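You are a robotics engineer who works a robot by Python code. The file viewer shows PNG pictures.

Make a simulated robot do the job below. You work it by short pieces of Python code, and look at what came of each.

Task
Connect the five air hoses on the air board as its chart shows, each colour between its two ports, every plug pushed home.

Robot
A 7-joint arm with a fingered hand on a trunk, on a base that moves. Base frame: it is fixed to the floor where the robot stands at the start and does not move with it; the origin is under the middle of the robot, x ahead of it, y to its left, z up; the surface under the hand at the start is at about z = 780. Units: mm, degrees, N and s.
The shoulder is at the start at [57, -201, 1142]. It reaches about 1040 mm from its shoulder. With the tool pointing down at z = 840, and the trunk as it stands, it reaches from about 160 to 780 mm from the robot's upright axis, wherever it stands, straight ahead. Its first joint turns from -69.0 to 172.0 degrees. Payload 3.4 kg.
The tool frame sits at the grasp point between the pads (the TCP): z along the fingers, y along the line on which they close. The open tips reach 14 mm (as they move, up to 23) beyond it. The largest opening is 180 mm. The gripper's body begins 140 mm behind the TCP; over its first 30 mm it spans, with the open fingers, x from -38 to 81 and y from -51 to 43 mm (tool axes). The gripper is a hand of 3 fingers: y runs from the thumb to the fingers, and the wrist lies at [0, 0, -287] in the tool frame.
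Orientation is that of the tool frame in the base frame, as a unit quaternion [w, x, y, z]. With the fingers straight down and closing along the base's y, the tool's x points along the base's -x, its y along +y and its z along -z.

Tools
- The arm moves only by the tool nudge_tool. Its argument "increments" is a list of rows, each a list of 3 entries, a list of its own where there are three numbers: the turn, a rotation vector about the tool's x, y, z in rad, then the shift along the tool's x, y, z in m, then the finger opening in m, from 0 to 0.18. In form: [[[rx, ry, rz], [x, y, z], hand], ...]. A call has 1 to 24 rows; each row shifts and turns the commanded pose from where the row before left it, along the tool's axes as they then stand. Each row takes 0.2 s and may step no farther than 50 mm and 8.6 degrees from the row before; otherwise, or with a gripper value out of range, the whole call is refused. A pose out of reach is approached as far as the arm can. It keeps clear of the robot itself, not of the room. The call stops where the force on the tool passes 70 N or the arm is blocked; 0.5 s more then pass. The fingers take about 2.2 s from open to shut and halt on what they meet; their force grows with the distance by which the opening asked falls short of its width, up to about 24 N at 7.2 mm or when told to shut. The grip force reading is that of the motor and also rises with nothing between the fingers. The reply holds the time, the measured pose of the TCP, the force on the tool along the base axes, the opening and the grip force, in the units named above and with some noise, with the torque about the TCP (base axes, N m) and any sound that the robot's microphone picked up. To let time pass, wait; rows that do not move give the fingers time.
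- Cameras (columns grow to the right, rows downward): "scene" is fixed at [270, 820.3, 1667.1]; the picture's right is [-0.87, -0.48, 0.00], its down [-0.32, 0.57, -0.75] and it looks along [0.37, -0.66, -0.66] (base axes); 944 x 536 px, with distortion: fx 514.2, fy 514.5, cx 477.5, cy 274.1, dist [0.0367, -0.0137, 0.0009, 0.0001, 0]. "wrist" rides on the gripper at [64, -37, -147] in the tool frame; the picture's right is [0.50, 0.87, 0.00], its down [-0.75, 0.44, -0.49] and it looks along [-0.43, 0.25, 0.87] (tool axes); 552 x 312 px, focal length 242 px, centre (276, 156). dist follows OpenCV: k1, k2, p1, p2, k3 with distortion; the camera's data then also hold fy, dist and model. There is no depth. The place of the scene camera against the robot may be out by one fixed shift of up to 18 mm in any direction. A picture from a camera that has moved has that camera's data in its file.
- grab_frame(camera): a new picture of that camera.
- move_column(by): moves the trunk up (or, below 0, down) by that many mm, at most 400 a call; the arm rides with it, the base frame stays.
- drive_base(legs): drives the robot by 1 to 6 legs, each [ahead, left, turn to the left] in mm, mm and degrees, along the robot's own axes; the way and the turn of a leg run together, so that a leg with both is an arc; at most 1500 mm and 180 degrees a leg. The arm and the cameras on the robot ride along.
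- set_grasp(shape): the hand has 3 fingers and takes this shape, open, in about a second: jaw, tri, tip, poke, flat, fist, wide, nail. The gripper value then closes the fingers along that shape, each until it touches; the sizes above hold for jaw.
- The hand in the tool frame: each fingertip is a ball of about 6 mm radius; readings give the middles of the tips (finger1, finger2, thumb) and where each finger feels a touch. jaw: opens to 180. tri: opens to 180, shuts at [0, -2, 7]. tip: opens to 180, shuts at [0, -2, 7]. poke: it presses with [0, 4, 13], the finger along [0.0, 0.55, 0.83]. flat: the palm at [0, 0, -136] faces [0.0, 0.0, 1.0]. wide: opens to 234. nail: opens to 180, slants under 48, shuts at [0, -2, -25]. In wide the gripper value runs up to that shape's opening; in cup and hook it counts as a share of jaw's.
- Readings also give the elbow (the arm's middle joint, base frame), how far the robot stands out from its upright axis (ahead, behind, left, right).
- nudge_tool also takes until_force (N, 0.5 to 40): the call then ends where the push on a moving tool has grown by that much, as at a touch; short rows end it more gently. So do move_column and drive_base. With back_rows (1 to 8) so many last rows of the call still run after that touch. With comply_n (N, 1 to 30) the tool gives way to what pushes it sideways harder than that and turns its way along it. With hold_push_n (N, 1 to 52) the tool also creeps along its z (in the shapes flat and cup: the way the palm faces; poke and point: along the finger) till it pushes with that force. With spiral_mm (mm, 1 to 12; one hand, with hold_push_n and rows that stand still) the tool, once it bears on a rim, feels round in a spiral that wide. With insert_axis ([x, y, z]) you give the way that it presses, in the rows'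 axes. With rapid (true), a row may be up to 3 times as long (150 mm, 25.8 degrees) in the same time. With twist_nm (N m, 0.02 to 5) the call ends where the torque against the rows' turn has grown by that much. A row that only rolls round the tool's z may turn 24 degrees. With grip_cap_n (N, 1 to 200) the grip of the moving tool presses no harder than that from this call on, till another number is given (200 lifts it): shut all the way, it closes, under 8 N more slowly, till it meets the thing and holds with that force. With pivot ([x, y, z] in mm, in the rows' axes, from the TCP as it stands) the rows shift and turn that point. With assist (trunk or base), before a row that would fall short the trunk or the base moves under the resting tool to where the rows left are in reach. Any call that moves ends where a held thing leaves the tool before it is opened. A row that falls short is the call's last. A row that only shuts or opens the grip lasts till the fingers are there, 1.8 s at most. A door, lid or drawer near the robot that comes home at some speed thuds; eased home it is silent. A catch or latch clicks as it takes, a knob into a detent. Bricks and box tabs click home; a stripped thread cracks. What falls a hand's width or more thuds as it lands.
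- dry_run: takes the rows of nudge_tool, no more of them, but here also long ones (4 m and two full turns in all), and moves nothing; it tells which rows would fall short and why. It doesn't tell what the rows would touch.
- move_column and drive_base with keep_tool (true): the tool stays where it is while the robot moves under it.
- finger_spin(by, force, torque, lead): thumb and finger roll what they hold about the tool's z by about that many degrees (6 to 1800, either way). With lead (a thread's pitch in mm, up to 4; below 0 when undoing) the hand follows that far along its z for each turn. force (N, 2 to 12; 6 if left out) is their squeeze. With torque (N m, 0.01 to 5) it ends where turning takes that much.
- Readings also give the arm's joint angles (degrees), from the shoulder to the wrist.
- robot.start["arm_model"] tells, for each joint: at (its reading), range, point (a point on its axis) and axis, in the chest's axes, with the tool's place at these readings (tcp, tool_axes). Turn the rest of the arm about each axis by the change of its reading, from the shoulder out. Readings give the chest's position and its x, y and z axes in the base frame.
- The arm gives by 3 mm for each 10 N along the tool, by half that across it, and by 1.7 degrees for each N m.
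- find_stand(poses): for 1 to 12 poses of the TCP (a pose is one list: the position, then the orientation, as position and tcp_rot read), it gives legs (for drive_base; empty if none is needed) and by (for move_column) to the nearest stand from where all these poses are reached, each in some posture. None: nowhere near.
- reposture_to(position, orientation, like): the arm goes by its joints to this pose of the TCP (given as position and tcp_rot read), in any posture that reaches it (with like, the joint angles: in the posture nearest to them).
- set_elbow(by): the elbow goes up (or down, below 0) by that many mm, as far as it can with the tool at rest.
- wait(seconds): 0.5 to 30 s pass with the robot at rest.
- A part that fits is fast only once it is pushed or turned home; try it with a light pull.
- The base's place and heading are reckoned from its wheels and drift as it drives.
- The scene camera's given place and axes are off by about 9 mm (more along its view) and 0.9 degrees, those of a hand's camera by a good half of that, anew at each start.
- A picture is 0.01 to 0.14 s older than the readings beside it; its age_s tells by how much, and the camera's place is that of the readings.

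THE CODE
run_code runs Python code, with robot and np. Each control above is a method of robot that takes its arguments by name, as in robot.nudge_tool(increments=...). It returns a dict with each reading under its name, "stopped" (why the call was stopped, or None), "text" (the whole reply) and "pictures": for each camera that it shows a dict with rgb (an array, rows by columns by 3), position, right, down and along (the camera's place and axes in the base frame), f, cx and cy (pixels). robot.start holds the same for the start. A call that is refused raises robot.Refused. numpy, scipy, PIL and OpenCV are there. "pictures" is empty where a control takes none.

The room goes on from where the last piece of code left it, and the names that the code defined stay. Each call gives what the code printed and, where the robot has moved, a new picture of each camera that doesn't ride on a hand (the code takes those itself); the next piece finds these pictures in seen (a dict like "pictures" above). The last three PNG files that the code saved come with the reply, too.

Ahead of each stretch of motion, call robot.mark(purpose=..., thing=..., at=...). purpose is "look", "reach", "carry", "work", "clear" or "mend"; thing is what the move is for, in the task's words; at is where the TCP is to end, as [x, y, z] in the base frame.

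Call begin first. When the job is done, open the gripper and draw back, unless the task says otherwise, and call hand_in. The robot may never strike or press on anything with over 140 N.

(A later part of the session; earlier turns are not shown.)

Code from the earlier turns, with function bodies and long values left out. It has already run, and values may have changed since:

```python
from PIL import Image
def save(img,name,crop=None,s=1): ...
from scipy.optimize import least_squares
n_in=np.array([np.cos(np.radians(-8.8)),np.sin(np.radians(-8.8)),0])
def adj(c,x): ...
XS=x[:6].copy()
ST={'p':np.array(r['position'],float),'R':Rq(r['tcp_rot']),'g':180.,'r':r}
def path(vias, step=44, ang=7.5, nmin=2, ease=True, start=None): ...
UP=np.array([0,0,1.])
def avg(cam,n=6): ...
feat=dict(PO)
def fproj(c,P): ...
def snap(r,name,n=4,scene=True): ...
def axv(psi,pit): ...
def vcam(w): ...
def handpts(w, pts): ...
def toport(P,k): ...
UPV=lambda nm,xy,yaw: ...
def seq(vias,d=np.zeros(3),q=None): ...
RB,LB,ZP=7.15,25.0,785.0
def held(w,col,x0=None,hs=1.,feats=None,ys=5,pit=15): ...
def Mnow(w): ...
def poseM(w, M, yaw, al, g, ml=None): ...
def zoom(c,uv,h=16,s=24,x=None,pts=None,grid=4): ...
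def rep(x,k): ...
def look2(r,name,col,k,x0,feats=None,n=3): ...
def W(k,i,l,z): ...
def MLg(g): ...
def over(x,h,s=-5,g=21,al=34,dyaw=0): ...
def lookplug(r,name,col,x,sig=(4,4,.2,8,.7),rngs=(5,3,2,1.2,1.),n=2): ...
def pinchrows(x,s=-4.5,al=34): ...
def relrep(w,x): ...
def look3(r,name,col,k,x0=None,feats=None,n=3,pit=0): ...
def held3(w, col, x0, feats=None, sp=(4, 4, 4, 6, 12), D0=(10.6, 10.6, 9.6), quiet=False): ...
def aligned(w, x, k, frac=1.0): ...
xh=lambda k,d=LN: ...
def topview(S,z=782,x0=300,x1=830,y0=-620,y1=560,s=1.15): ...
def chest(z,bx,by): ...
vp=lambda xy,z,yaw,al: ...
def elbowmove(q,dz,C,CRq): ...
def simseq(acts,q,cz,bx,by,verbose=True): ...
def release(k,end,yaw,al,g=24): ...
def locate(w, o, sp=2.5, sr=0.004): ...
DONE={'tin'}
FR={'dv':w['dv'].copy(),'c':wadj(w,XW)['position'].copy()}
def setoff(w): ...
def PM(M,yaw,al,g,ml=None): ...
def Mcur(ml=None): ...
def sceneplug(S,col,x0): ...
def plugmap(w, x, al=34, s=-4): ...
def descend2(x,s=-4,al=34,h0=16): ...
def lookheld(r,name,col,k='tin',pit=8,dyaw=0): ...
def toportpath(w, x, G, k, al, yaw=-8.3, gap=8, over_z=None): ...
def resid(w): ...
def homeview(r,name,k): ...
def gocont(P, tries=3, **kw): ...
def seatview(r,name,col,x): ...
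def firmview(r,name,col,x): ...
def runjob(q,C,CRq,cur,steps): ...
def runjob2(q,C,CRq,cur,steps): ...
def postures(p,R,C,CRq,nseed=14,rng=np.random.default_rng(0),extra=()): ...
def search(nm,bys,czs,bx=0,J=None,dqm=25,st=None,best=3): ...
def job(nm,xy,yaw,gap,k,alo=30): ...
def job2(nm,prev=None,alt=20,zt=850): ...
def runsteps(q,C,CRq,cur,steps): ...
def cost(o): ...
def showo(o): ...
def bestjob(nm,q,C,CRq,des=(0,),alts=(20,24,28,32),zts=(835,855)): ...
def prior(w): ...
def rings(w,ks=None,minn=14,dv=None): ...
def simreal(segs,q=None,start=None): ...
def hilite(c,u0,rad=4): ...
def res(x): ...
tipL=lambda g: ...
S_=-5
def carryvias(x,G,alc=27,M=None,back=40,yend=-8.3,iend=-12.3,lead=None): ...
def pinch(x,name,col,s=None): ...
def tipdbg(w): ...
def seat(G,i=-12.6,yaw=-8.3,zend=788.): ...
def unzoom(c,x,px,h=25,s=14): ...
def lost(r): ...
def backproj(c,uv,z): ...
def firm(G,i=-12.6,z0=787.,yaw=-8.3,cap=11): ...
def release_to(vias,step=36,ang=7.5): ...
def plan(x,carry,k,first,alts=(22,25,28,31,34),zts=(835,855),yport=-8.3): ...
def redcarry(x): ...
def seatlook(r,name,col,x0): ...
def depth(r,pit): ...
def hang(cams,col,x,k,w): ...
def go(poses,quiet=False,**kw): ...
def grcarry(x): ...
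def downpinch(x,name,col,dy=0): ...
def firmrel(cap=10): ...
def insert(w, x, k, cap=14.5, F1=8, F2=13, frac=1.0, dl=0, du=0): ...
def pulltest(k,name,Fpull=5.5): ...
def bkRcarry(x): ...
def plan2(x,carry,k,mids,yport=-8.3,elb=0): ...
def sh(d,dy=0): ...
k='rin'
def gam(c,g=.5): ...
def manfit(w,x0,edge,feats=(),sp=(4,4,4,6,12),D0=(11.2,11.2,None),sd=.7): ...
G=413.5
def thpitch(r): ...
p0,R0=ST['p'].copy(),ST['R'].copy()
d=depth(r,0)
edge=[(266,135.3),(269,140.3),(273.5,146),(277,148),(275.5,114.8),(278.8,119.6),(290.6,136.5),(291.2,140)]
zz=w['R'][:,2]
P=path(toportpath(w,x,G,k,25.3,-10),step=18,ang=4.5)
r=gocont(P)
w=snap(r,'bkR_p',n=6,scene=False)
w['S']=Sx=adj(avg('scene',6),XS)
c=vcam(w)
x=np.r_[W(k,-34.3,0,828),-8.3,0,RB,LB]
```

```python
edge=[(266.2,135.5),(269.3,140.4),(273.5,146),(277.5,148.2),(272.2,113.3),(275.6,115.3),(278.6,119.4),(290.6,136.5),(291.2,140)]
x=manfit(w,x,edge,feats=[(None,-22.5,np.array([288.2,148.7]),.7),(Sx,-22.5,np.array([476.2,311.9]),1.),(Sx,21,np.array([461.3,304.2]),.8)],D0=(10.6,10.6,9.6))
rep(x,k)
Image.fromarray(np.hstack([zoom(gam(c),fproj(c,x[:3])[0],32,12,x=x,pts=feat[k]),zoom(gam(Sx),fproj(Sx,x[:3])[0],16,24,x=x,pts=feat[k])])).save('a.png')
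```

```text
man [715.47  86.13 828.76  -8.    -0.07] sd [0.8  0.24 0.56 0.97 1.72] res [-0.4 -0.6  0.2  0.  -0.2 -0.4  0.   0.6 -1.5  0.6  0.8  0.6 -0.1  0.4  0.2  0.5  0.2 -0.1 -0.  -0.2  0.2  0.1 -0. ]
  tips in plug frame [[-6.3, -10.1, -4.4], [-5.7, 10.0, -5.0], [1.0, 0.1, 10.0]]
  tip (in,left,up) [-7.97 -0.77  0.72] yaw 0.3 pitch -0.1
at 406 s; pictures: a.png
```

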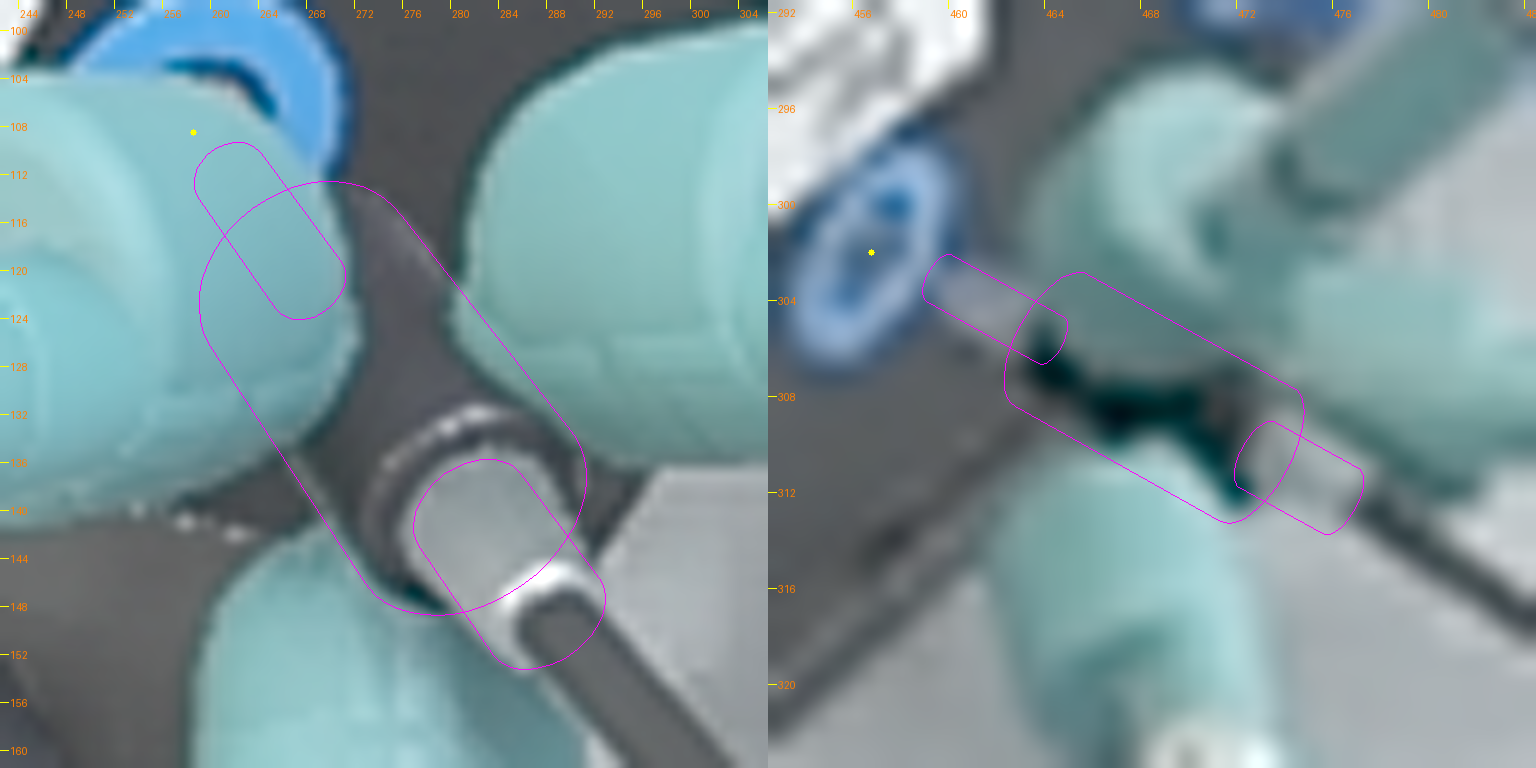

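```python
r=insert(w,x,k,frac=.8)
print(r['text'][-700:] if 'sound' in r['text'] else '')
w=homeview(r,'bkR_h',k)
```

```text
t 408.7 stop None p [726.3, 97.8, 833.3] F [-5.7, 0.8, 2.0] T [0.04, -0.05, -0.04] w 15.9 gf 9.9 q [20.9, 53.9, -48.1, 89.8, -20.4, -34.8, -91.3] el [142.9, 13.7, 1039.9]
    {'fingertips': [[10.5, 6.3, 5.3], [-10.3, 6.0, 5.6], [0.0, -9.7, 4.6]], 'touch': [[6.0, 4.8, 5.6], [-6.6, 4.3, 6.1], [-0.9, -7.4, 7.5]], "joints allow a turn about the tool's z of": [360.0, -140.0]}
    miss [-3.6  2.2  1.4]
t 411.0 stop stopped in row 8: the force on the tool changed by as much as was asked; the commanded pose now lies on the row's line, as far along as the tool got p [735.1, 95.4, 835.4] F [-7.5, 1.6, 3.5] T [0.01, -0.05, -0.03] w 15.5 gf 14.8 q [22.4, 53.4, -48.7, 88.3, -19.5, -34.0, -92.1] el [150.1, 18.1, 1041.3]
    {'fingertips': [[10.5, 6.3, 5.3], [-10.3, 6.0, 5.6], [-0.3, -6.3, 4.3]], 'touch': [[6.3, 5.2, 5.7], [-6.7, 4.6, 5.4], [0.3, -4.8, 6.0]], "joints allow a turn about the tool's z of": [300.0, -140.0], 'heard': 'snap', 'stopped in row 8': "the force on the tool changed by as much as was asked; the commanded pose now lies on the row's line, as far along as the tool got"}
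    miss [-10.6   2.2   2.8]

  view [-5.36 -9.96 -0.18] [-0.02  0.09 -1.17] {'rout': 96} res 0.0
  fingers at [-11.11   0.25   3.53]
at 411 s; pictures: scene, a.png
```

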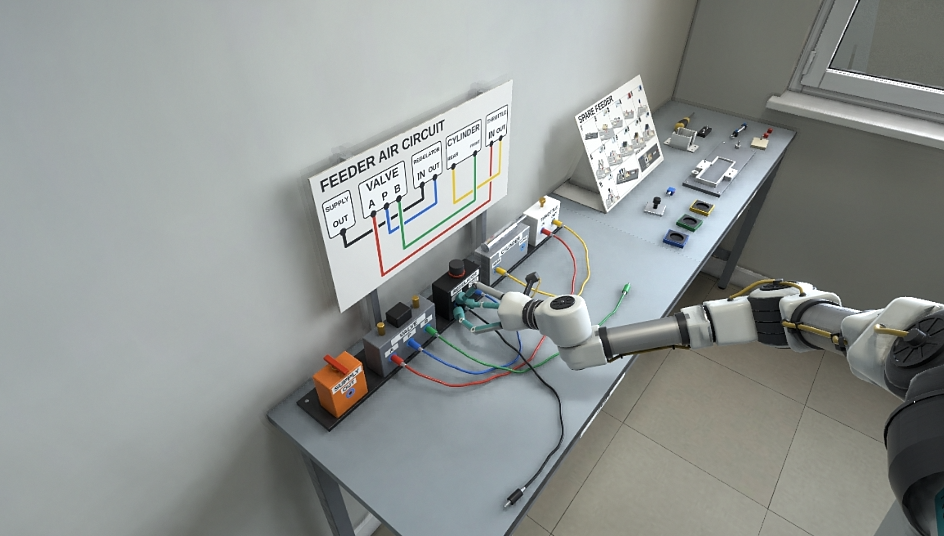

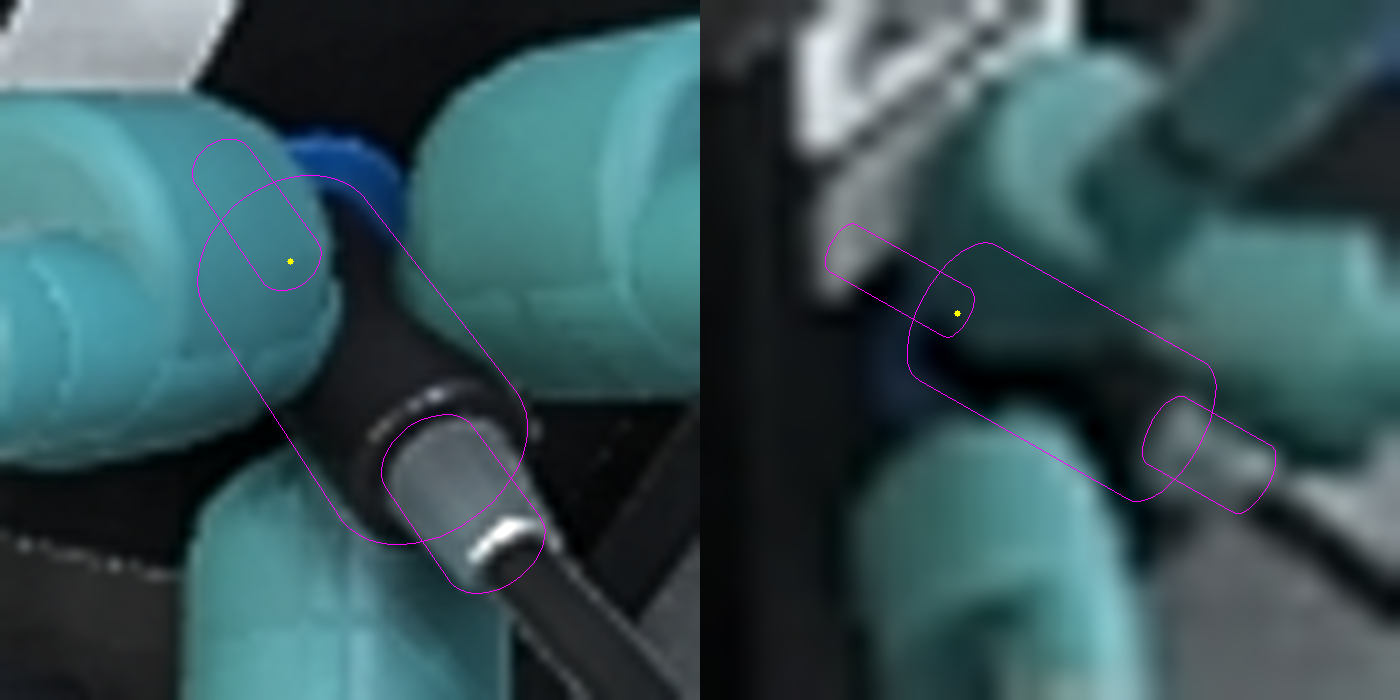

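```python
r,w=pulltest(k,'bkR_t',Fpull=7.5)
Sx=adj(avg('scene',6),XS)
xs=sceneplug(Sx,'bk',[438,357,85]);print(xs)
```

```text
t 412.5 stop None p [734.5, 97.3, 835.5] F [6.0, -0.9, -0.3] T [-0.01, -0.05, 0.01] w 15.1 gf 14.1 q [21.7, 53.5, -48.2, 88.9, -20.3, -34.4, -91.4] el [146.5, 18.1, 1039.6]
    {'fingertips': [[9.9, 4.6, 5.9], [-10.3, 6.0, 5.6], [0.8, -8.5, 5.0]], 'touch': [[6.5, 4.3, 6.1], [-7.3, 5.3, 5.4], [0.0, -4.8, 6.1]], "joints allow a turn about the tool's z of": [300.0, -140.0]}
    miss [ 6.  -0.2  1.2]
  pull 6.1
  view [ -5.14 -10.24  -0.24] [-0.02  0.09 -1.18] {'rin': 14, 'rout': 95} res 0.0
  fingers at [-13.     0.38   3.65]
bk fit [438. 357. 785.  85.   0.] sd [6.  6.  0.1 4.  0.5] n [0] rms 0.0
[438.   357.   785.    85.     0.     7.15  25.  ]
at 413 s; pictures: scene, a.png, c.png
```

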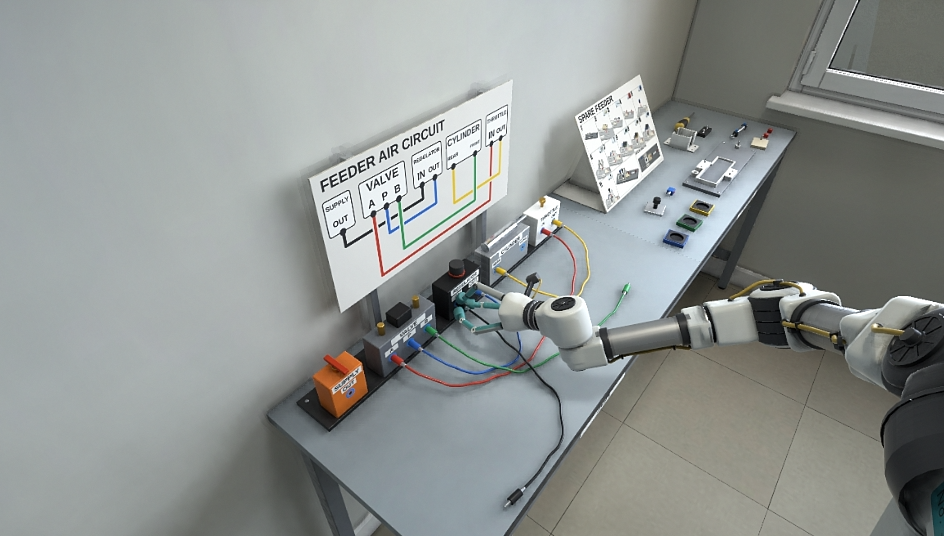

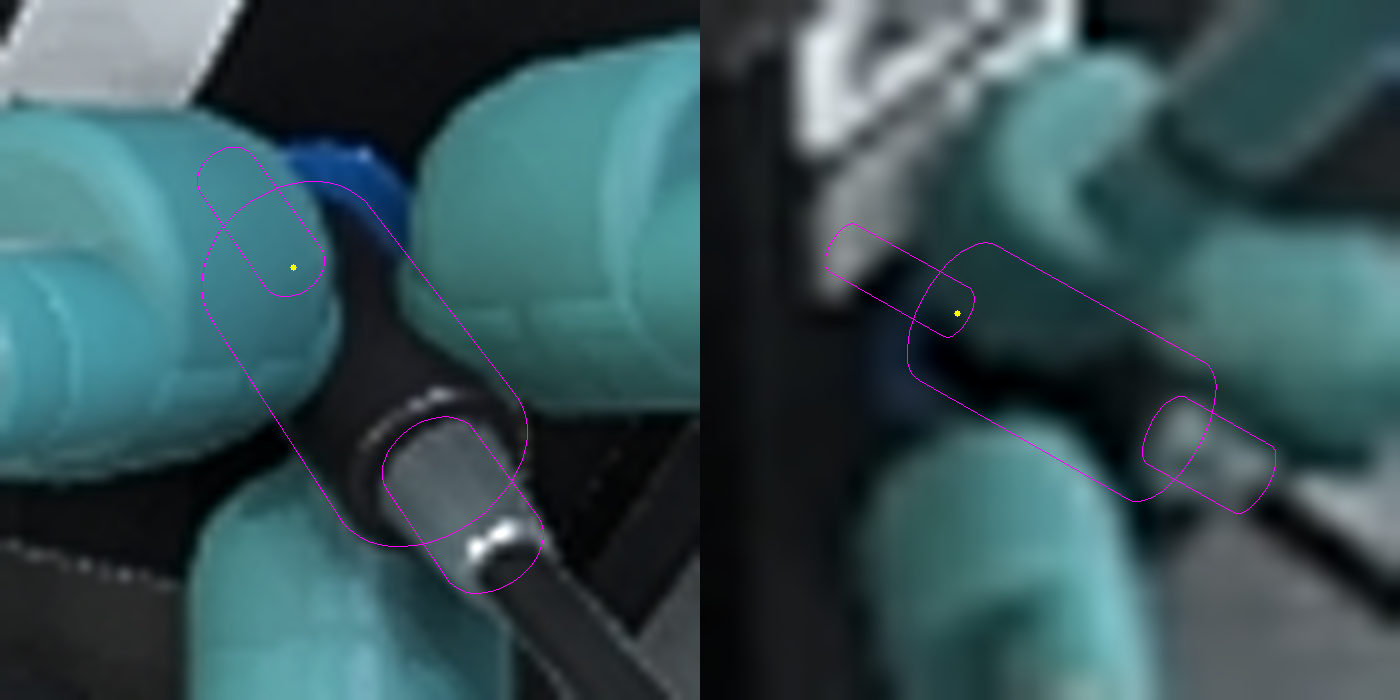

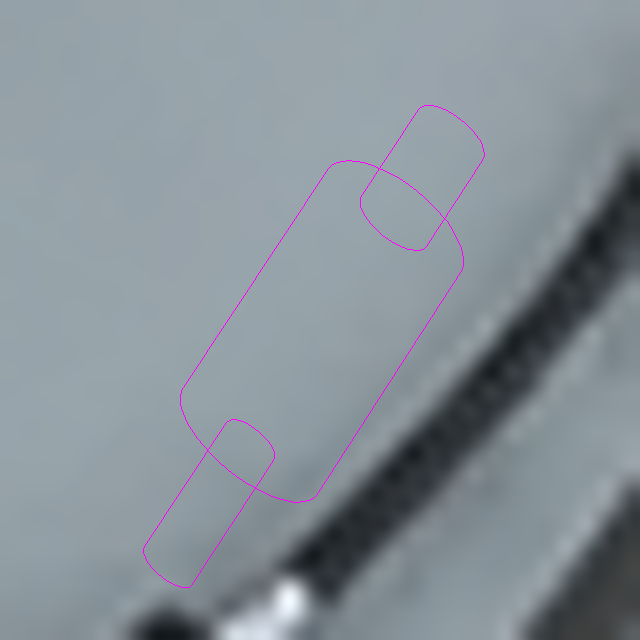

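```python
DONE.add('rin')
Sx=adj(avg('scene',8),XS)
def backz(S,uv,z=785):
    s=least_squares(lambda p:fproj(S,np.r_[p,z])[0]-uv,[450,100]);return s.x
pL=backz(Sx,np.array([515.,496]));pR=backz(Sx,np.array([626.,287]));print(pL,pR)
xL=sceneplug(Sx,'bk',[*pL,72]);xL=sceneplug(Sx,'bk',[*xL[:2],xL[3]]);Image.open('c.png').save('b.png')
xG=sceneplug(Sx,'gr',[*pR,-80])
Image.fromarray(topview(Sx)).save('a.png')
```

```text
[436.7  401.81] [ 435.35 -216.45]
bk fit [437.   402.7  785.    72.54  -0.  ] sd [0.53 1.17 0.1  2.63 0.5 ] n [41] rms 0.09
bk fit [437.02 402.77 785.    72.75  -0.  ] sd [0.56 1.35 0.1  2.61 0.5 ] n [40] rms 0.08
gr fit [ 435.6  -216.19  785.    -80.41    0.  ] sd [1.45 5.74 0.1  3.71 0.5 ] n [14] rms 0.27
at 413 s; pictures: b.png, c.png, a.png
```

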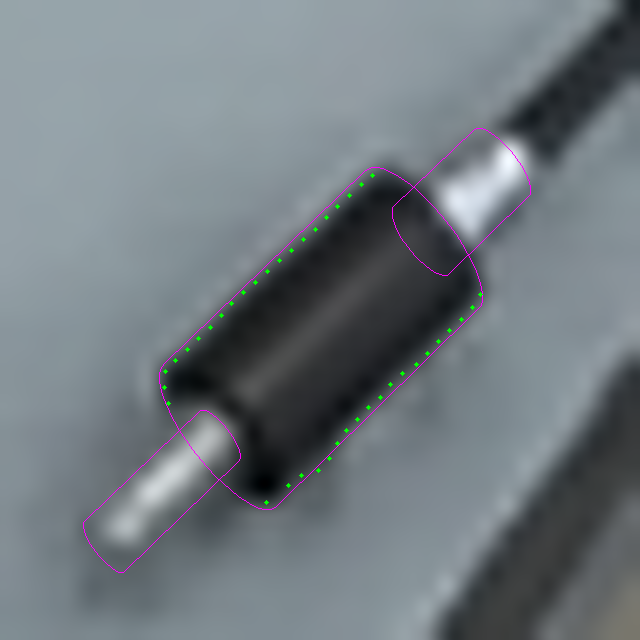

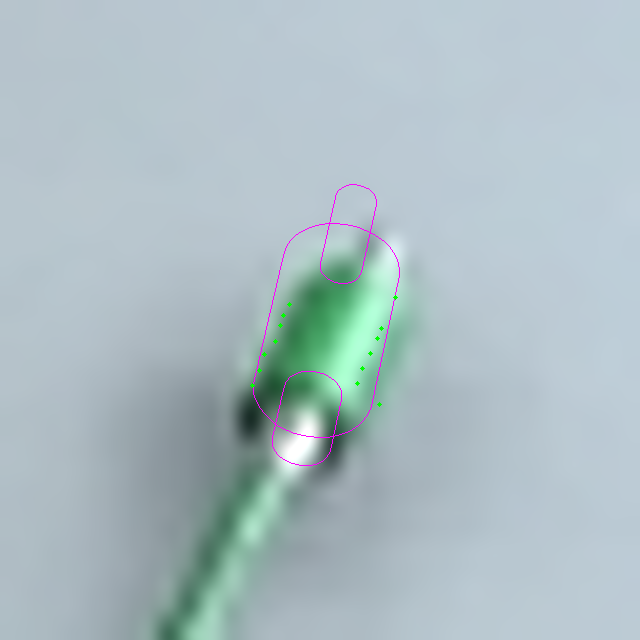

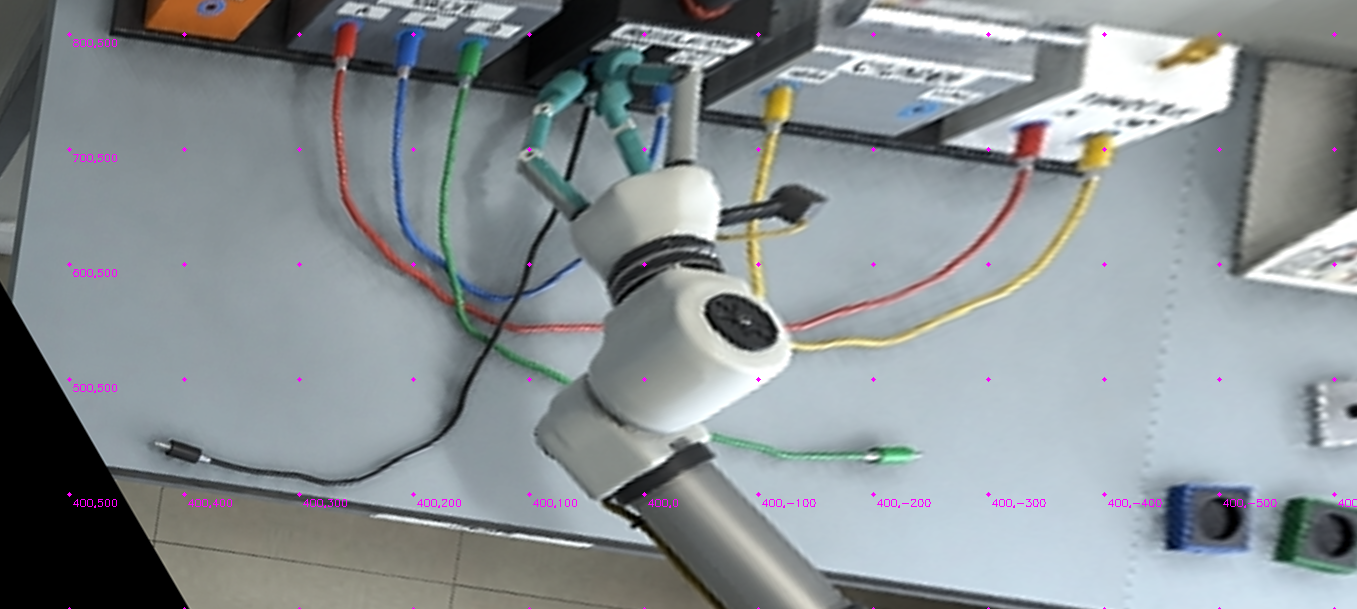

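```python
x=xL.copy();G=621;k='sup'
print(W('tin',-12,G,801),feat['sup'])
def bkLcarry(x): return [PM(np.r_[(x[:3]+axv(x[3],0)*S_)[:2],796],x[3],31.5,11),PM([470,418,803],56,28,11),PM([570,412,806],22,27,11),PM([680,372,805],-3,28,11),PM(W('tin',-34,G,803),-6,30,11),PM(W('tin',-12,G,801),-6,31,11)]
first=lambda alt,zt:[PM([640,130,zt+25],8,alt,26),PM([510,270,zt+10],42,alt,22)]
P=plan(x,bkLcarry(x),k,first)
```

```text
[775.07 339.68 801.  ] [795.95 399.28 828.03]
[(24, 31, 835), (24, 31, 855), (29, 34, 835), (32, 28, 835), (33, 28, 855), (34, 34, 855), (347, 25, 855), (462, 25, 835), (8576, 22, 835), (8578, 22, 855)]
   go       20   68  -59  105  -54   29  -87 |  110  -39 1110 sv 0.12 e 0 z 1038..1153 dq 11
   pick     19   66  -59  102  -53   28  -91 |  109  -33 1096 sv 0.23 e 0 z 1096..1104 dq 2
   carry    41   32  -72   84  -12  -54  -94 |  266  130 1011 sv 0.11 e 0 z 995..1096 dq 9
   port     43   26  -72   88  -16  -66  -94 |  282  167 1003 sv 0.40 e 0 z 993..1007 dq 5
at 413 s; pictures: none, as the robot has not moved
```

```python
def bkLcarry(x,al=28,dz=0,ya=(56,22,-3)): return [PM(np.r_[(x[:3]+axv(x[3],0)*S_)[:2],796],x[3],(34+al)/2,11),PM([470,418,803+dz],ya[0],al,11),PM([570,412,806+dz],ya[1],al,11),PM([680,372,805+dz/2],ya[2],(al+30)/2,11),PM(W('tin',-34,G,803),-6,30,11),PM(W('tin',-12,G,801),-6,31,11)]
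P2=path([over(x,-1,S_)],start=P[-1])
for al in (24,28,32,36):
    P3=path(bkLcarry(x,al),start=P2[-1],step=24,ang=5.5)
    o=simreal([('go',P),('pick',P2),('carry',P3)]);print(al);showo(o[2:])
o=simreal([(str(i),[p]) for i,p in enumerate(P)]);showo(o)
```

```text
24
   carry    31   25  -54   83  -16  -52 -108 |  231  167  963 sv 0.17 e 0 z 942..1091 dq 7
28
   carry    43   33  -75   84  -11  -54  -91 |  271  126 1019 sv 0.11 e 0 z 1005..1094 dq 9
32
   carry    64   35 -107   85   -5  -55  -69 |  327  110 1107 sv 0.05 e 0 z 1098..1150 dq 22
36
   carry    21  -23   34   88 -164   37  -41 |  180  442  935 sv 0.08 e 85 z 885..1127 dq 39
   0        22   53  -48   88  -20  -34  -91 |  146   14 1038 sv 0.27 e 0 z 1038..1038 dq 0
   1        21   54  -48   89  -19  -34  -91 |  144   10 1041 sv 0.27 e 0 z 1041..1041 dq 1
   2        21   56  -48   93  -17  -36  -92 |  140    1 1051 sv 0.28 e 0 z 1052..1052 dq 4
   3        19   62  -48  100  -14  -35  -92 |  120  -21 1079 sv 0.27 e 0 z 1080..1080 dq 7
   4        17   68  -50  104  -12  -29  -94 |  106  -40 1110 sv 0.23 e 0 z 1111..1111 dq 6
   5        14   72  -49  106  -13  -22  -94 |   92  -53 1135 sv 0.18 e 0 z 1136..1136 dq 7
   6         8   75  -45  107  -19  -14  -90 |   77  -59 1148 sv 0.14 e 0 z 1149..1149 dq 7
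   7         1   76  -39  108  -26   -8  -88 |   65  -62 1153 sv 0.12 e 0 z 1153..1153 dq 7
   8        -4   75  -34  109  -30   -2  -88 |   55  -62 1151 sv 0.13 e 0 z 1151..1151 dq 6
   9        -7   75  -31  109  -32    2  -90 |   49  -62 1148 sv 0.14 e 0 z 1148..1148 dq 5
   10       -9   75  -31  111  -34    5  -92 |   45  -61 1146 sv 0.15 e 0 z 1146..1146 dq 4
   11       -9   75  -32  112  -36    7  -94 |   44  -61 1145 sv 0.15 e 0 z 1145..1145 dq 2
   12       -9   75  -34  115  -37    7  -94 |   43  -61 1145 sv 0.14 e 0 z 1146..1146 dq 2
   13       -7   75  -38  117  -40    7  -94 |   47  -61 1145 sv 0.13 e 0 z 1146..1146 dq 5
   14        1   75  -48  117  -45    9  -91 |   62  -59 1142 sv 0.12 e 0 z 1143..1143 dq 10
   15       12   72  -56  112  -50   17  -88 |   85  -52 1130 sv 0.16 e 0 z 1130..1130 dq 11
   16       18   69  -58  107  -53   25  -87 |  102  -44 1117 sv 0.20 e 0 z 1117..1117 dq 8
   17       20   68  -59  105  -54   29  -87 |  110  -39 1110 sv 0.23 e 0 z 1111..1111 dq 4
at 413 s; pictures: none, as the robot has not moved
```

```python
robot.mark(purpose='reach',thing='left plug of the black hose',at=list(map(float,P[-1][0])))
r=go(P,grip_cap_n=2.5) if False else go(P)
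w,x=lookplug(r,'bkL','bk',x,sig=(6,6,.2,8,.7),rngs=(7,5,3,2,1.2,1))
Image.fromarray(plugmap(w,x,s=S_)).save('b.png');save(w['rgb'],'c.png',None,2)
```

```text
t 417.1 stop None p [436.6, 398.7, 815.2] F [-0.1, -0.4, 0.8] T [-0.02, 0.0, 0.01] w 19.9 gf 0.1 q [22.1, 68.5, -62.1, 105.5, -52.9, 27.8, -89.4] el [116.0, -39.1, 1115.6]
    {'fingertips': [[14.9, 9.2, 6.7], [-14.8, 8.0, 6.4], [-0.3, -17.3, 8.3]], "joints allow a turn about the tool's z of": [360.0, -90.0]}
    miss [ 2.3 -2.3 -3.7]
  no ports in view
bk fit [440.55 401.64 784.99  94.64  -0.26] sd [0.21 0.34 0.2  1.27 0.76] n [22] rms 1.53
  tips rel [-5.26  2.58 17.22]
at 417 s; pictures: scene, a.png, b.png, c.png
```

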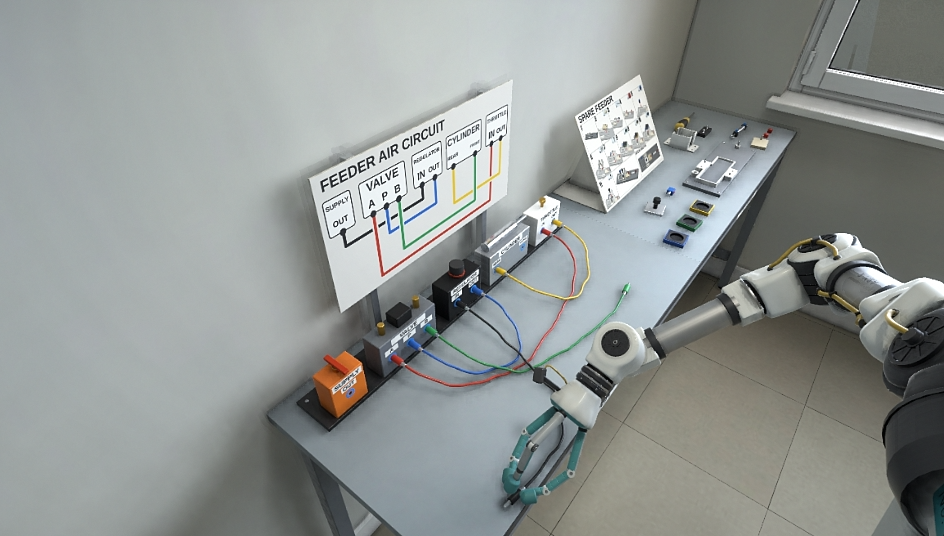

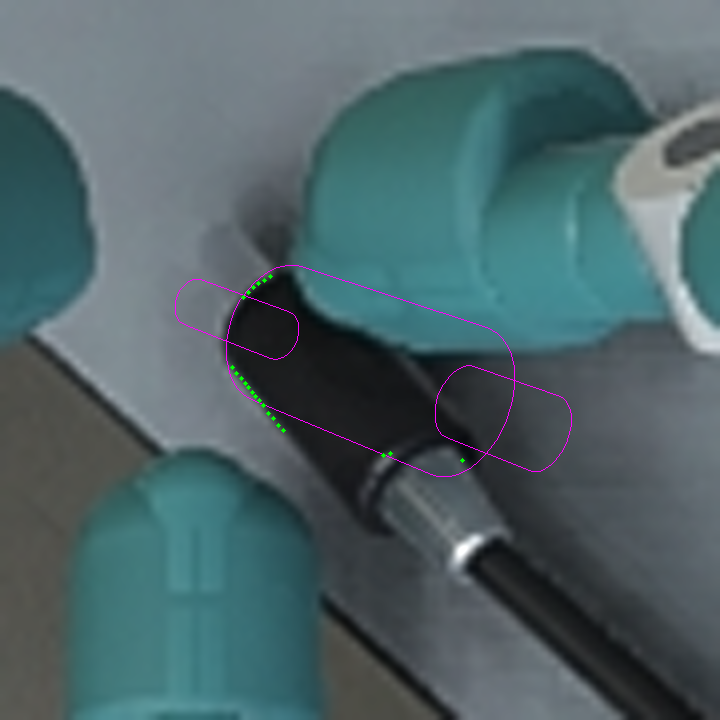

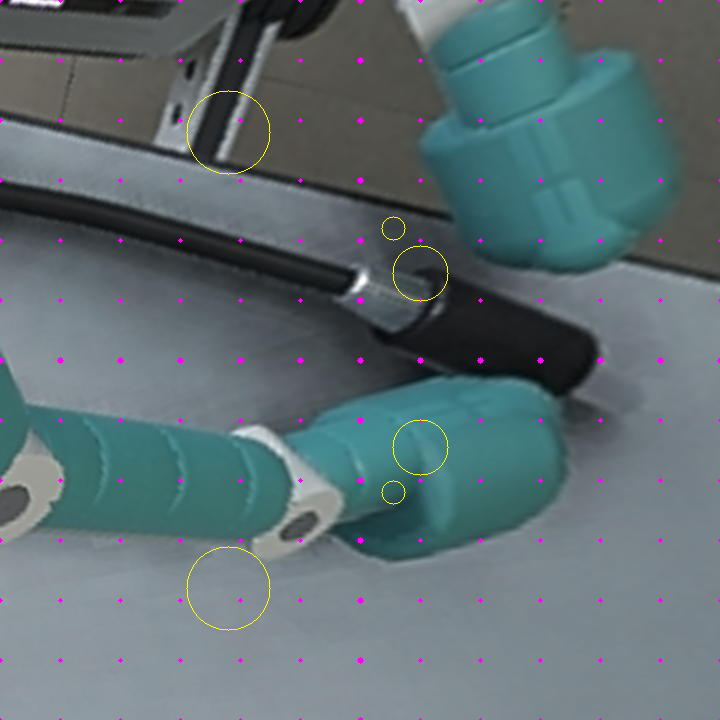

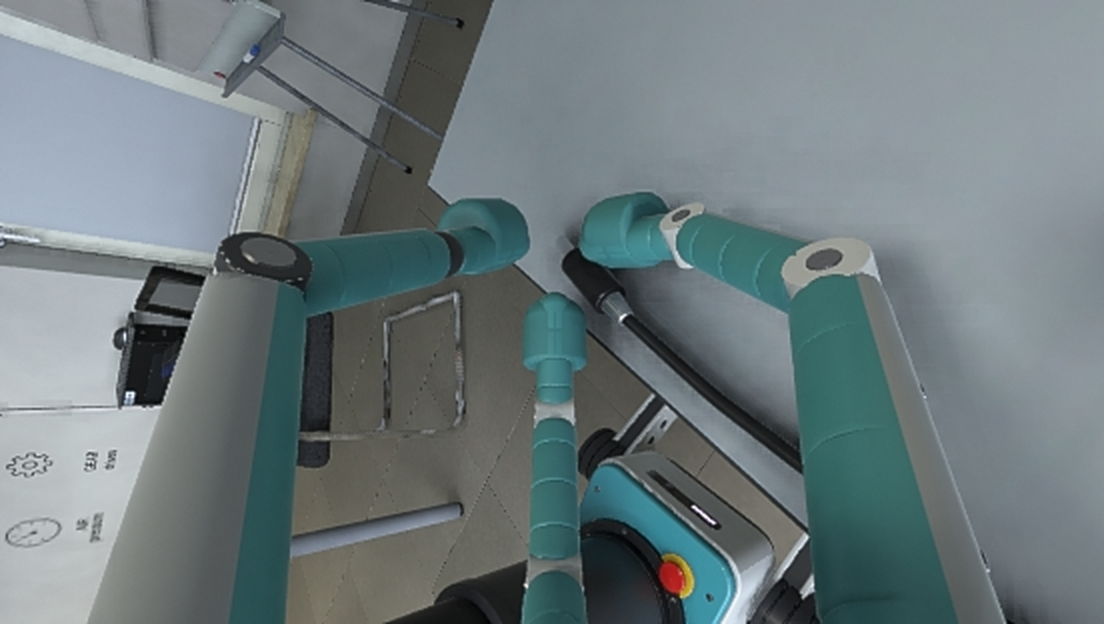

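```python
w,x=lookplug(r,'bkL','bk',np.array([436.5,404,785,72,0]),sig=(6,6,.2,6,.7),rngs=(3,2,1.2,1),n=4)
Image.fromarray(plugmap(w,x,s=S_)).save('b.png');print(ST['off'],FR['dv'])
```

```text
no ports in view
bk fit [437.27 402.87 785.    72.51  -0.01] sd [0.15 0.34 0.2  1.06 0.7 ] n [30] rms 0.1
  tips rel [-6.03 -3.09 17.22]
[-3.75  6.13  5.7 ] [ -5.6  -10.29  -0.66  -0.     0.    -0.02]
at 417 s; pictures: a.png, b.png
```

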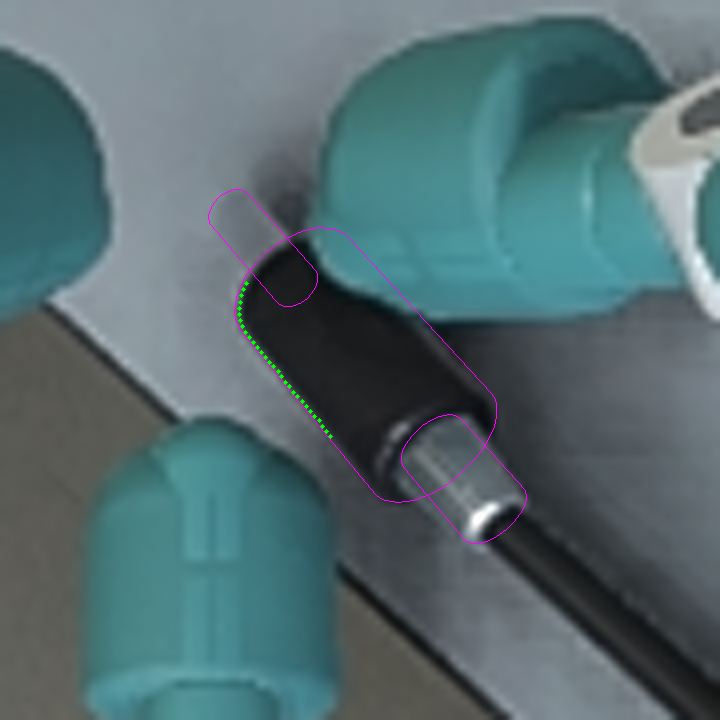

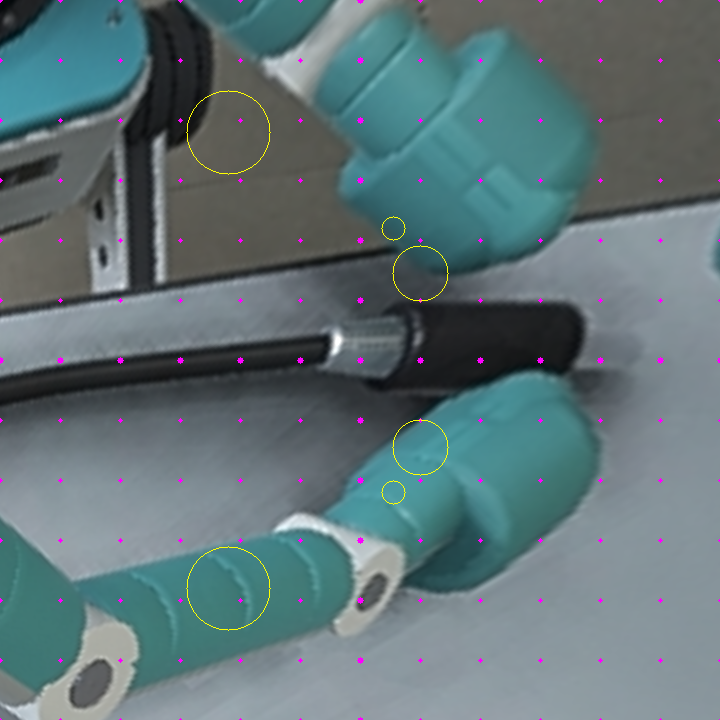

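```python
robot.mark(purpose='reach',thing='left plug of the black hose',at=list(map(float,over(x,-1,S_)[0])))
r,w,x,ok=downpinch(x,'bkL','bk');print(ok,r['touch'] if 'touch' in r else None)
```

```text
t 418.5 stop None p [435.1, 403.7, 798.8] F [-0.8, -0.4, 0.6] T [0.01, 0.03, 0.02] w 19.9 gf 0.0 q [20.8, 66.8, -62.1, 103.9, -52.8, 27.3, -91.2] el [112.5, -31.3, 1103.6]
    {'fingertips': [[14.9, 9.2, 6.7], [-14.8, 8.0, 6.4], [-0.3, -17.3, 8.3]], "joints allow a turn about the tool's z of": [360.0, -90.0]}
    miss [ 3.5  0.9 -2.4]
  no ports in view
bk fit [438.   402.41 785.01  72.71   0.03] sd [0.28 0.37 0.2  2.04 0.7 ] n [23] rms 0.56
  tips rel [-3.19  0.42  0.73]
t 419.5 stop None p [434.8, 401.0, 795.4] F [0.0, 0.2, 1.3] T [0.01, 0.0, 0.03] w 13.0 gf 2.7 q [20.1, 66.6, -61.7, 103.3, -52.2, 27.5, -92.3] el [112.1, -31.0, 1100.9]
    {'fingertips': [[12.0, 5.3, 7.2], [-12.2, 5.6, 7.4], [0.9, -9.6, 6.0]], 'touch': [[8.2, 5.9, 7.9], [-10.4, 6.6, 7.2], None], "joints allow a turn about the tool's z of": [360.0, -90.0]}
    miss [ 3.7  1.3 -1.3]
  no ports in view
bk fit [437.89 401.84 786.04  76.14   0.67] sd [0.91 2.99 1.18 2.13 3.97] n [9] rms 0.95
  tips in plug frame [[-2.6, -10.9, -1.7], [-1.1, 13.3, -2.1], [5.6, -0.2, 11.2]]
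True [[8.2, 5.9, 7.9], [-10.4, 6.6, 7.2], None]
at 419 s; pictures: scene, a.png, b.png
```

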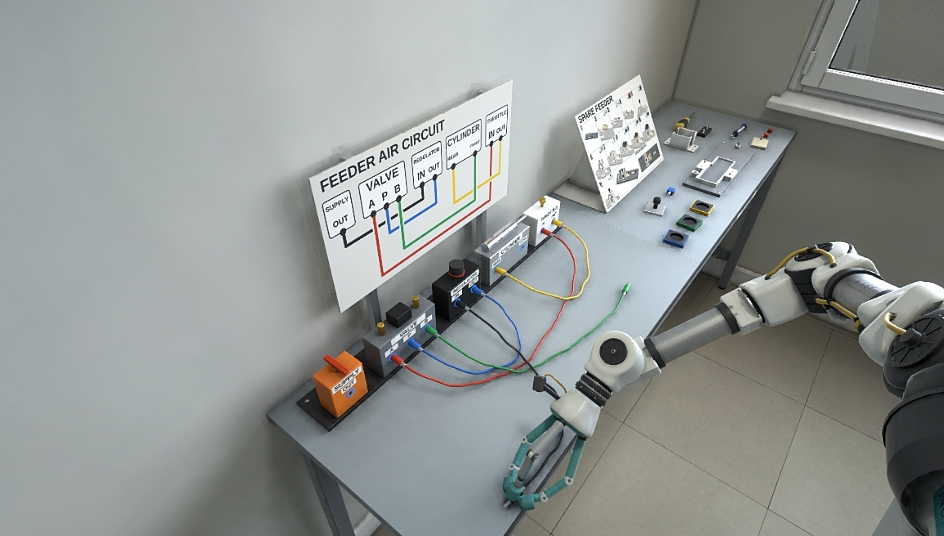

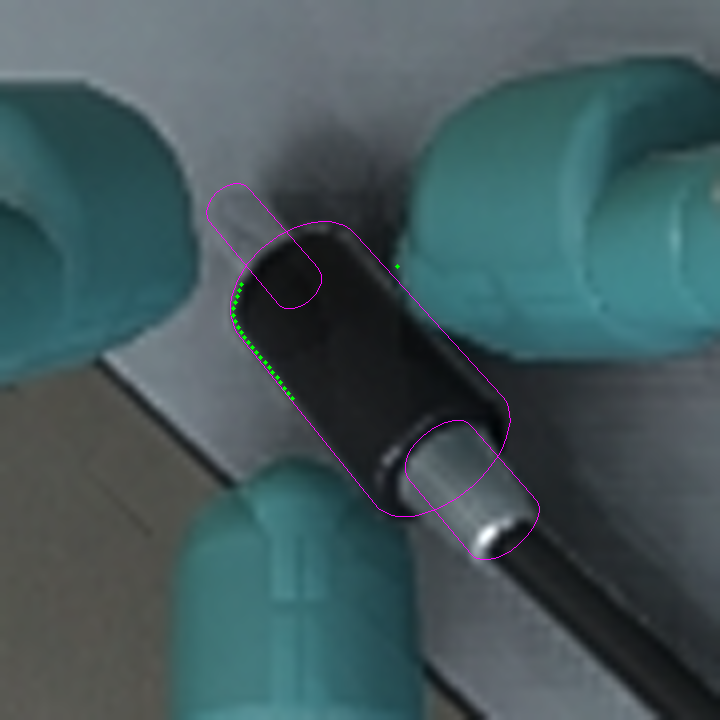

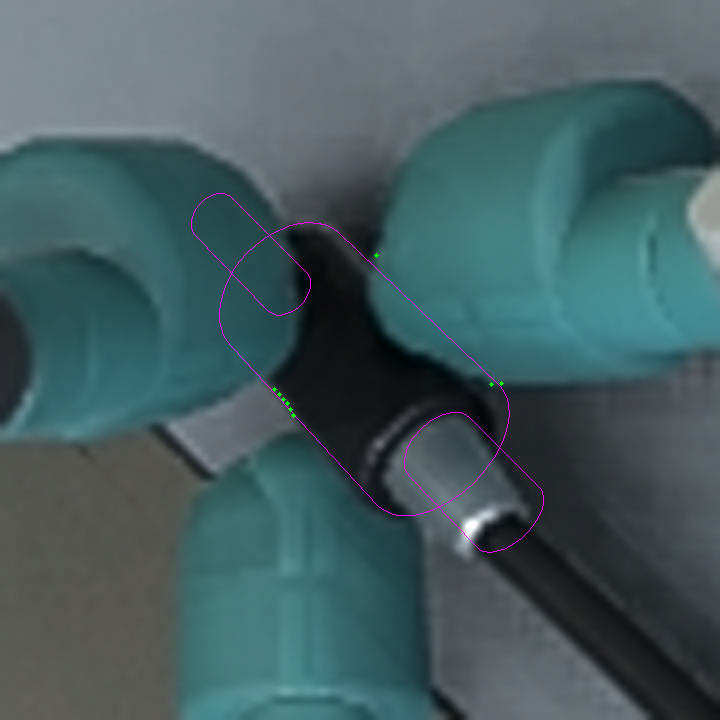

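```python
w=snap(r,'bkL_p',n=6,scene=False);locate(w,rings(w));c=vcam(w);Sx=adj(avg('scene',6),XS)
x0=np.r_[437.3,402.8,785.1,72.6,0,RB,LB];relrep(w,x0)
T=handpts(w,r['fingertips']);print(T)
Image.fromarray(np.hstack([zoom(gam(c),fproj(c,x0[:3])[0],32,12,x=x0),zoom(gam(Sx,.7),fproj(Sx,x0[:3])[0],24,16,x=x0,pts=T)])).save('a.png')
```

```text
no ports in view
  tips in plug frame [[-2.6, -11.8, -0.8], [-2.6, 12.4, -1.2], [4.7, -0.7, 12.2]]
[[447.83 396.77 784.29]
 [424.73 404.   783.89]
 [439.4  407.09 797.3 ]]
at 419 s; pictures: a.png
```

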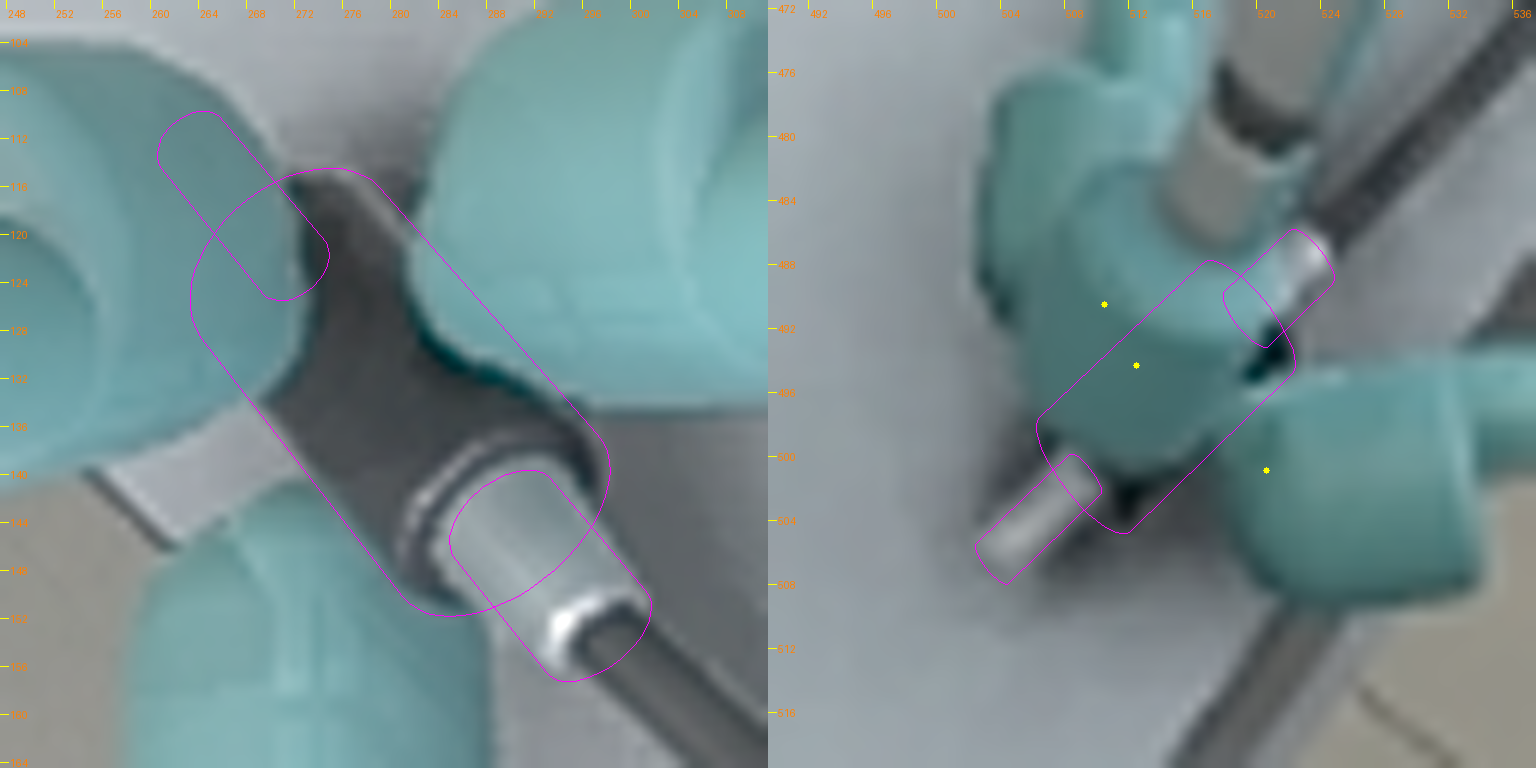

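```python
p0,R0=ST['p'].copy(),ST['R'].copy();a=R0[:,2].copy();a[2]=0;a/=np.linalg.norm(a)
r=go([(p0+UP*.8,R0,17),(p0+UP*1.2-a*2,R0,18),(p0+UP*.8-a*3.6,R0,17),(p0+UP*.3-a*3.6,R0,14),(p0-a*3.6,R0,11)],grip_cap_n=2.5)
w=snap(r,'bkL_p2',n=6,scene=False);locate(w,rings(w));c=vcam(w);Sx=adj(avg('scene',6),XS)
relrep(w,x0);T=handpts(w,r['fingertips'])
Image.fromarray(np.hstack([zoom(gam(c),fproj(c,x0[:3])[0],32,12,x=x0),zoom(gam(Sx,.7),fproj(Sx,x0[:3])[0],24,16,x=x0,pts=T)])).save('a.png')
```

```text
t 421.7 stop None p [433.1, 397.1, 795.6] F [-0.8, -0.6, 4.0] T [-0.02, 0.01, 0.0] w 11.4 gf 0.2 q [19.4, 66.9, -61.1, 103.2, -51.3, 27.9, -93.2] el [108.5, -31.0, 1101.7]
    {'fingertips': [[12.0, 5.3, 7.2], [-12.6, 4.5, 7.8], [0.2, -11.9, 6.2]], 'touch': [[14.7, 9.8, 8.3], [-13.6, 9.8, 8.0], None], "joints allow a turn about the tool's z of": [360.0, -90.0]}
    miss [ 3.   0.9 -1.1]
  no ports in view
  tips in plug frame [[-7.5, -12.3, 0.7], [-6.6, 12.3, 1.0], [1.3, -0.5, 15.5]]
at 422 s; pictures: scene, a.png
```

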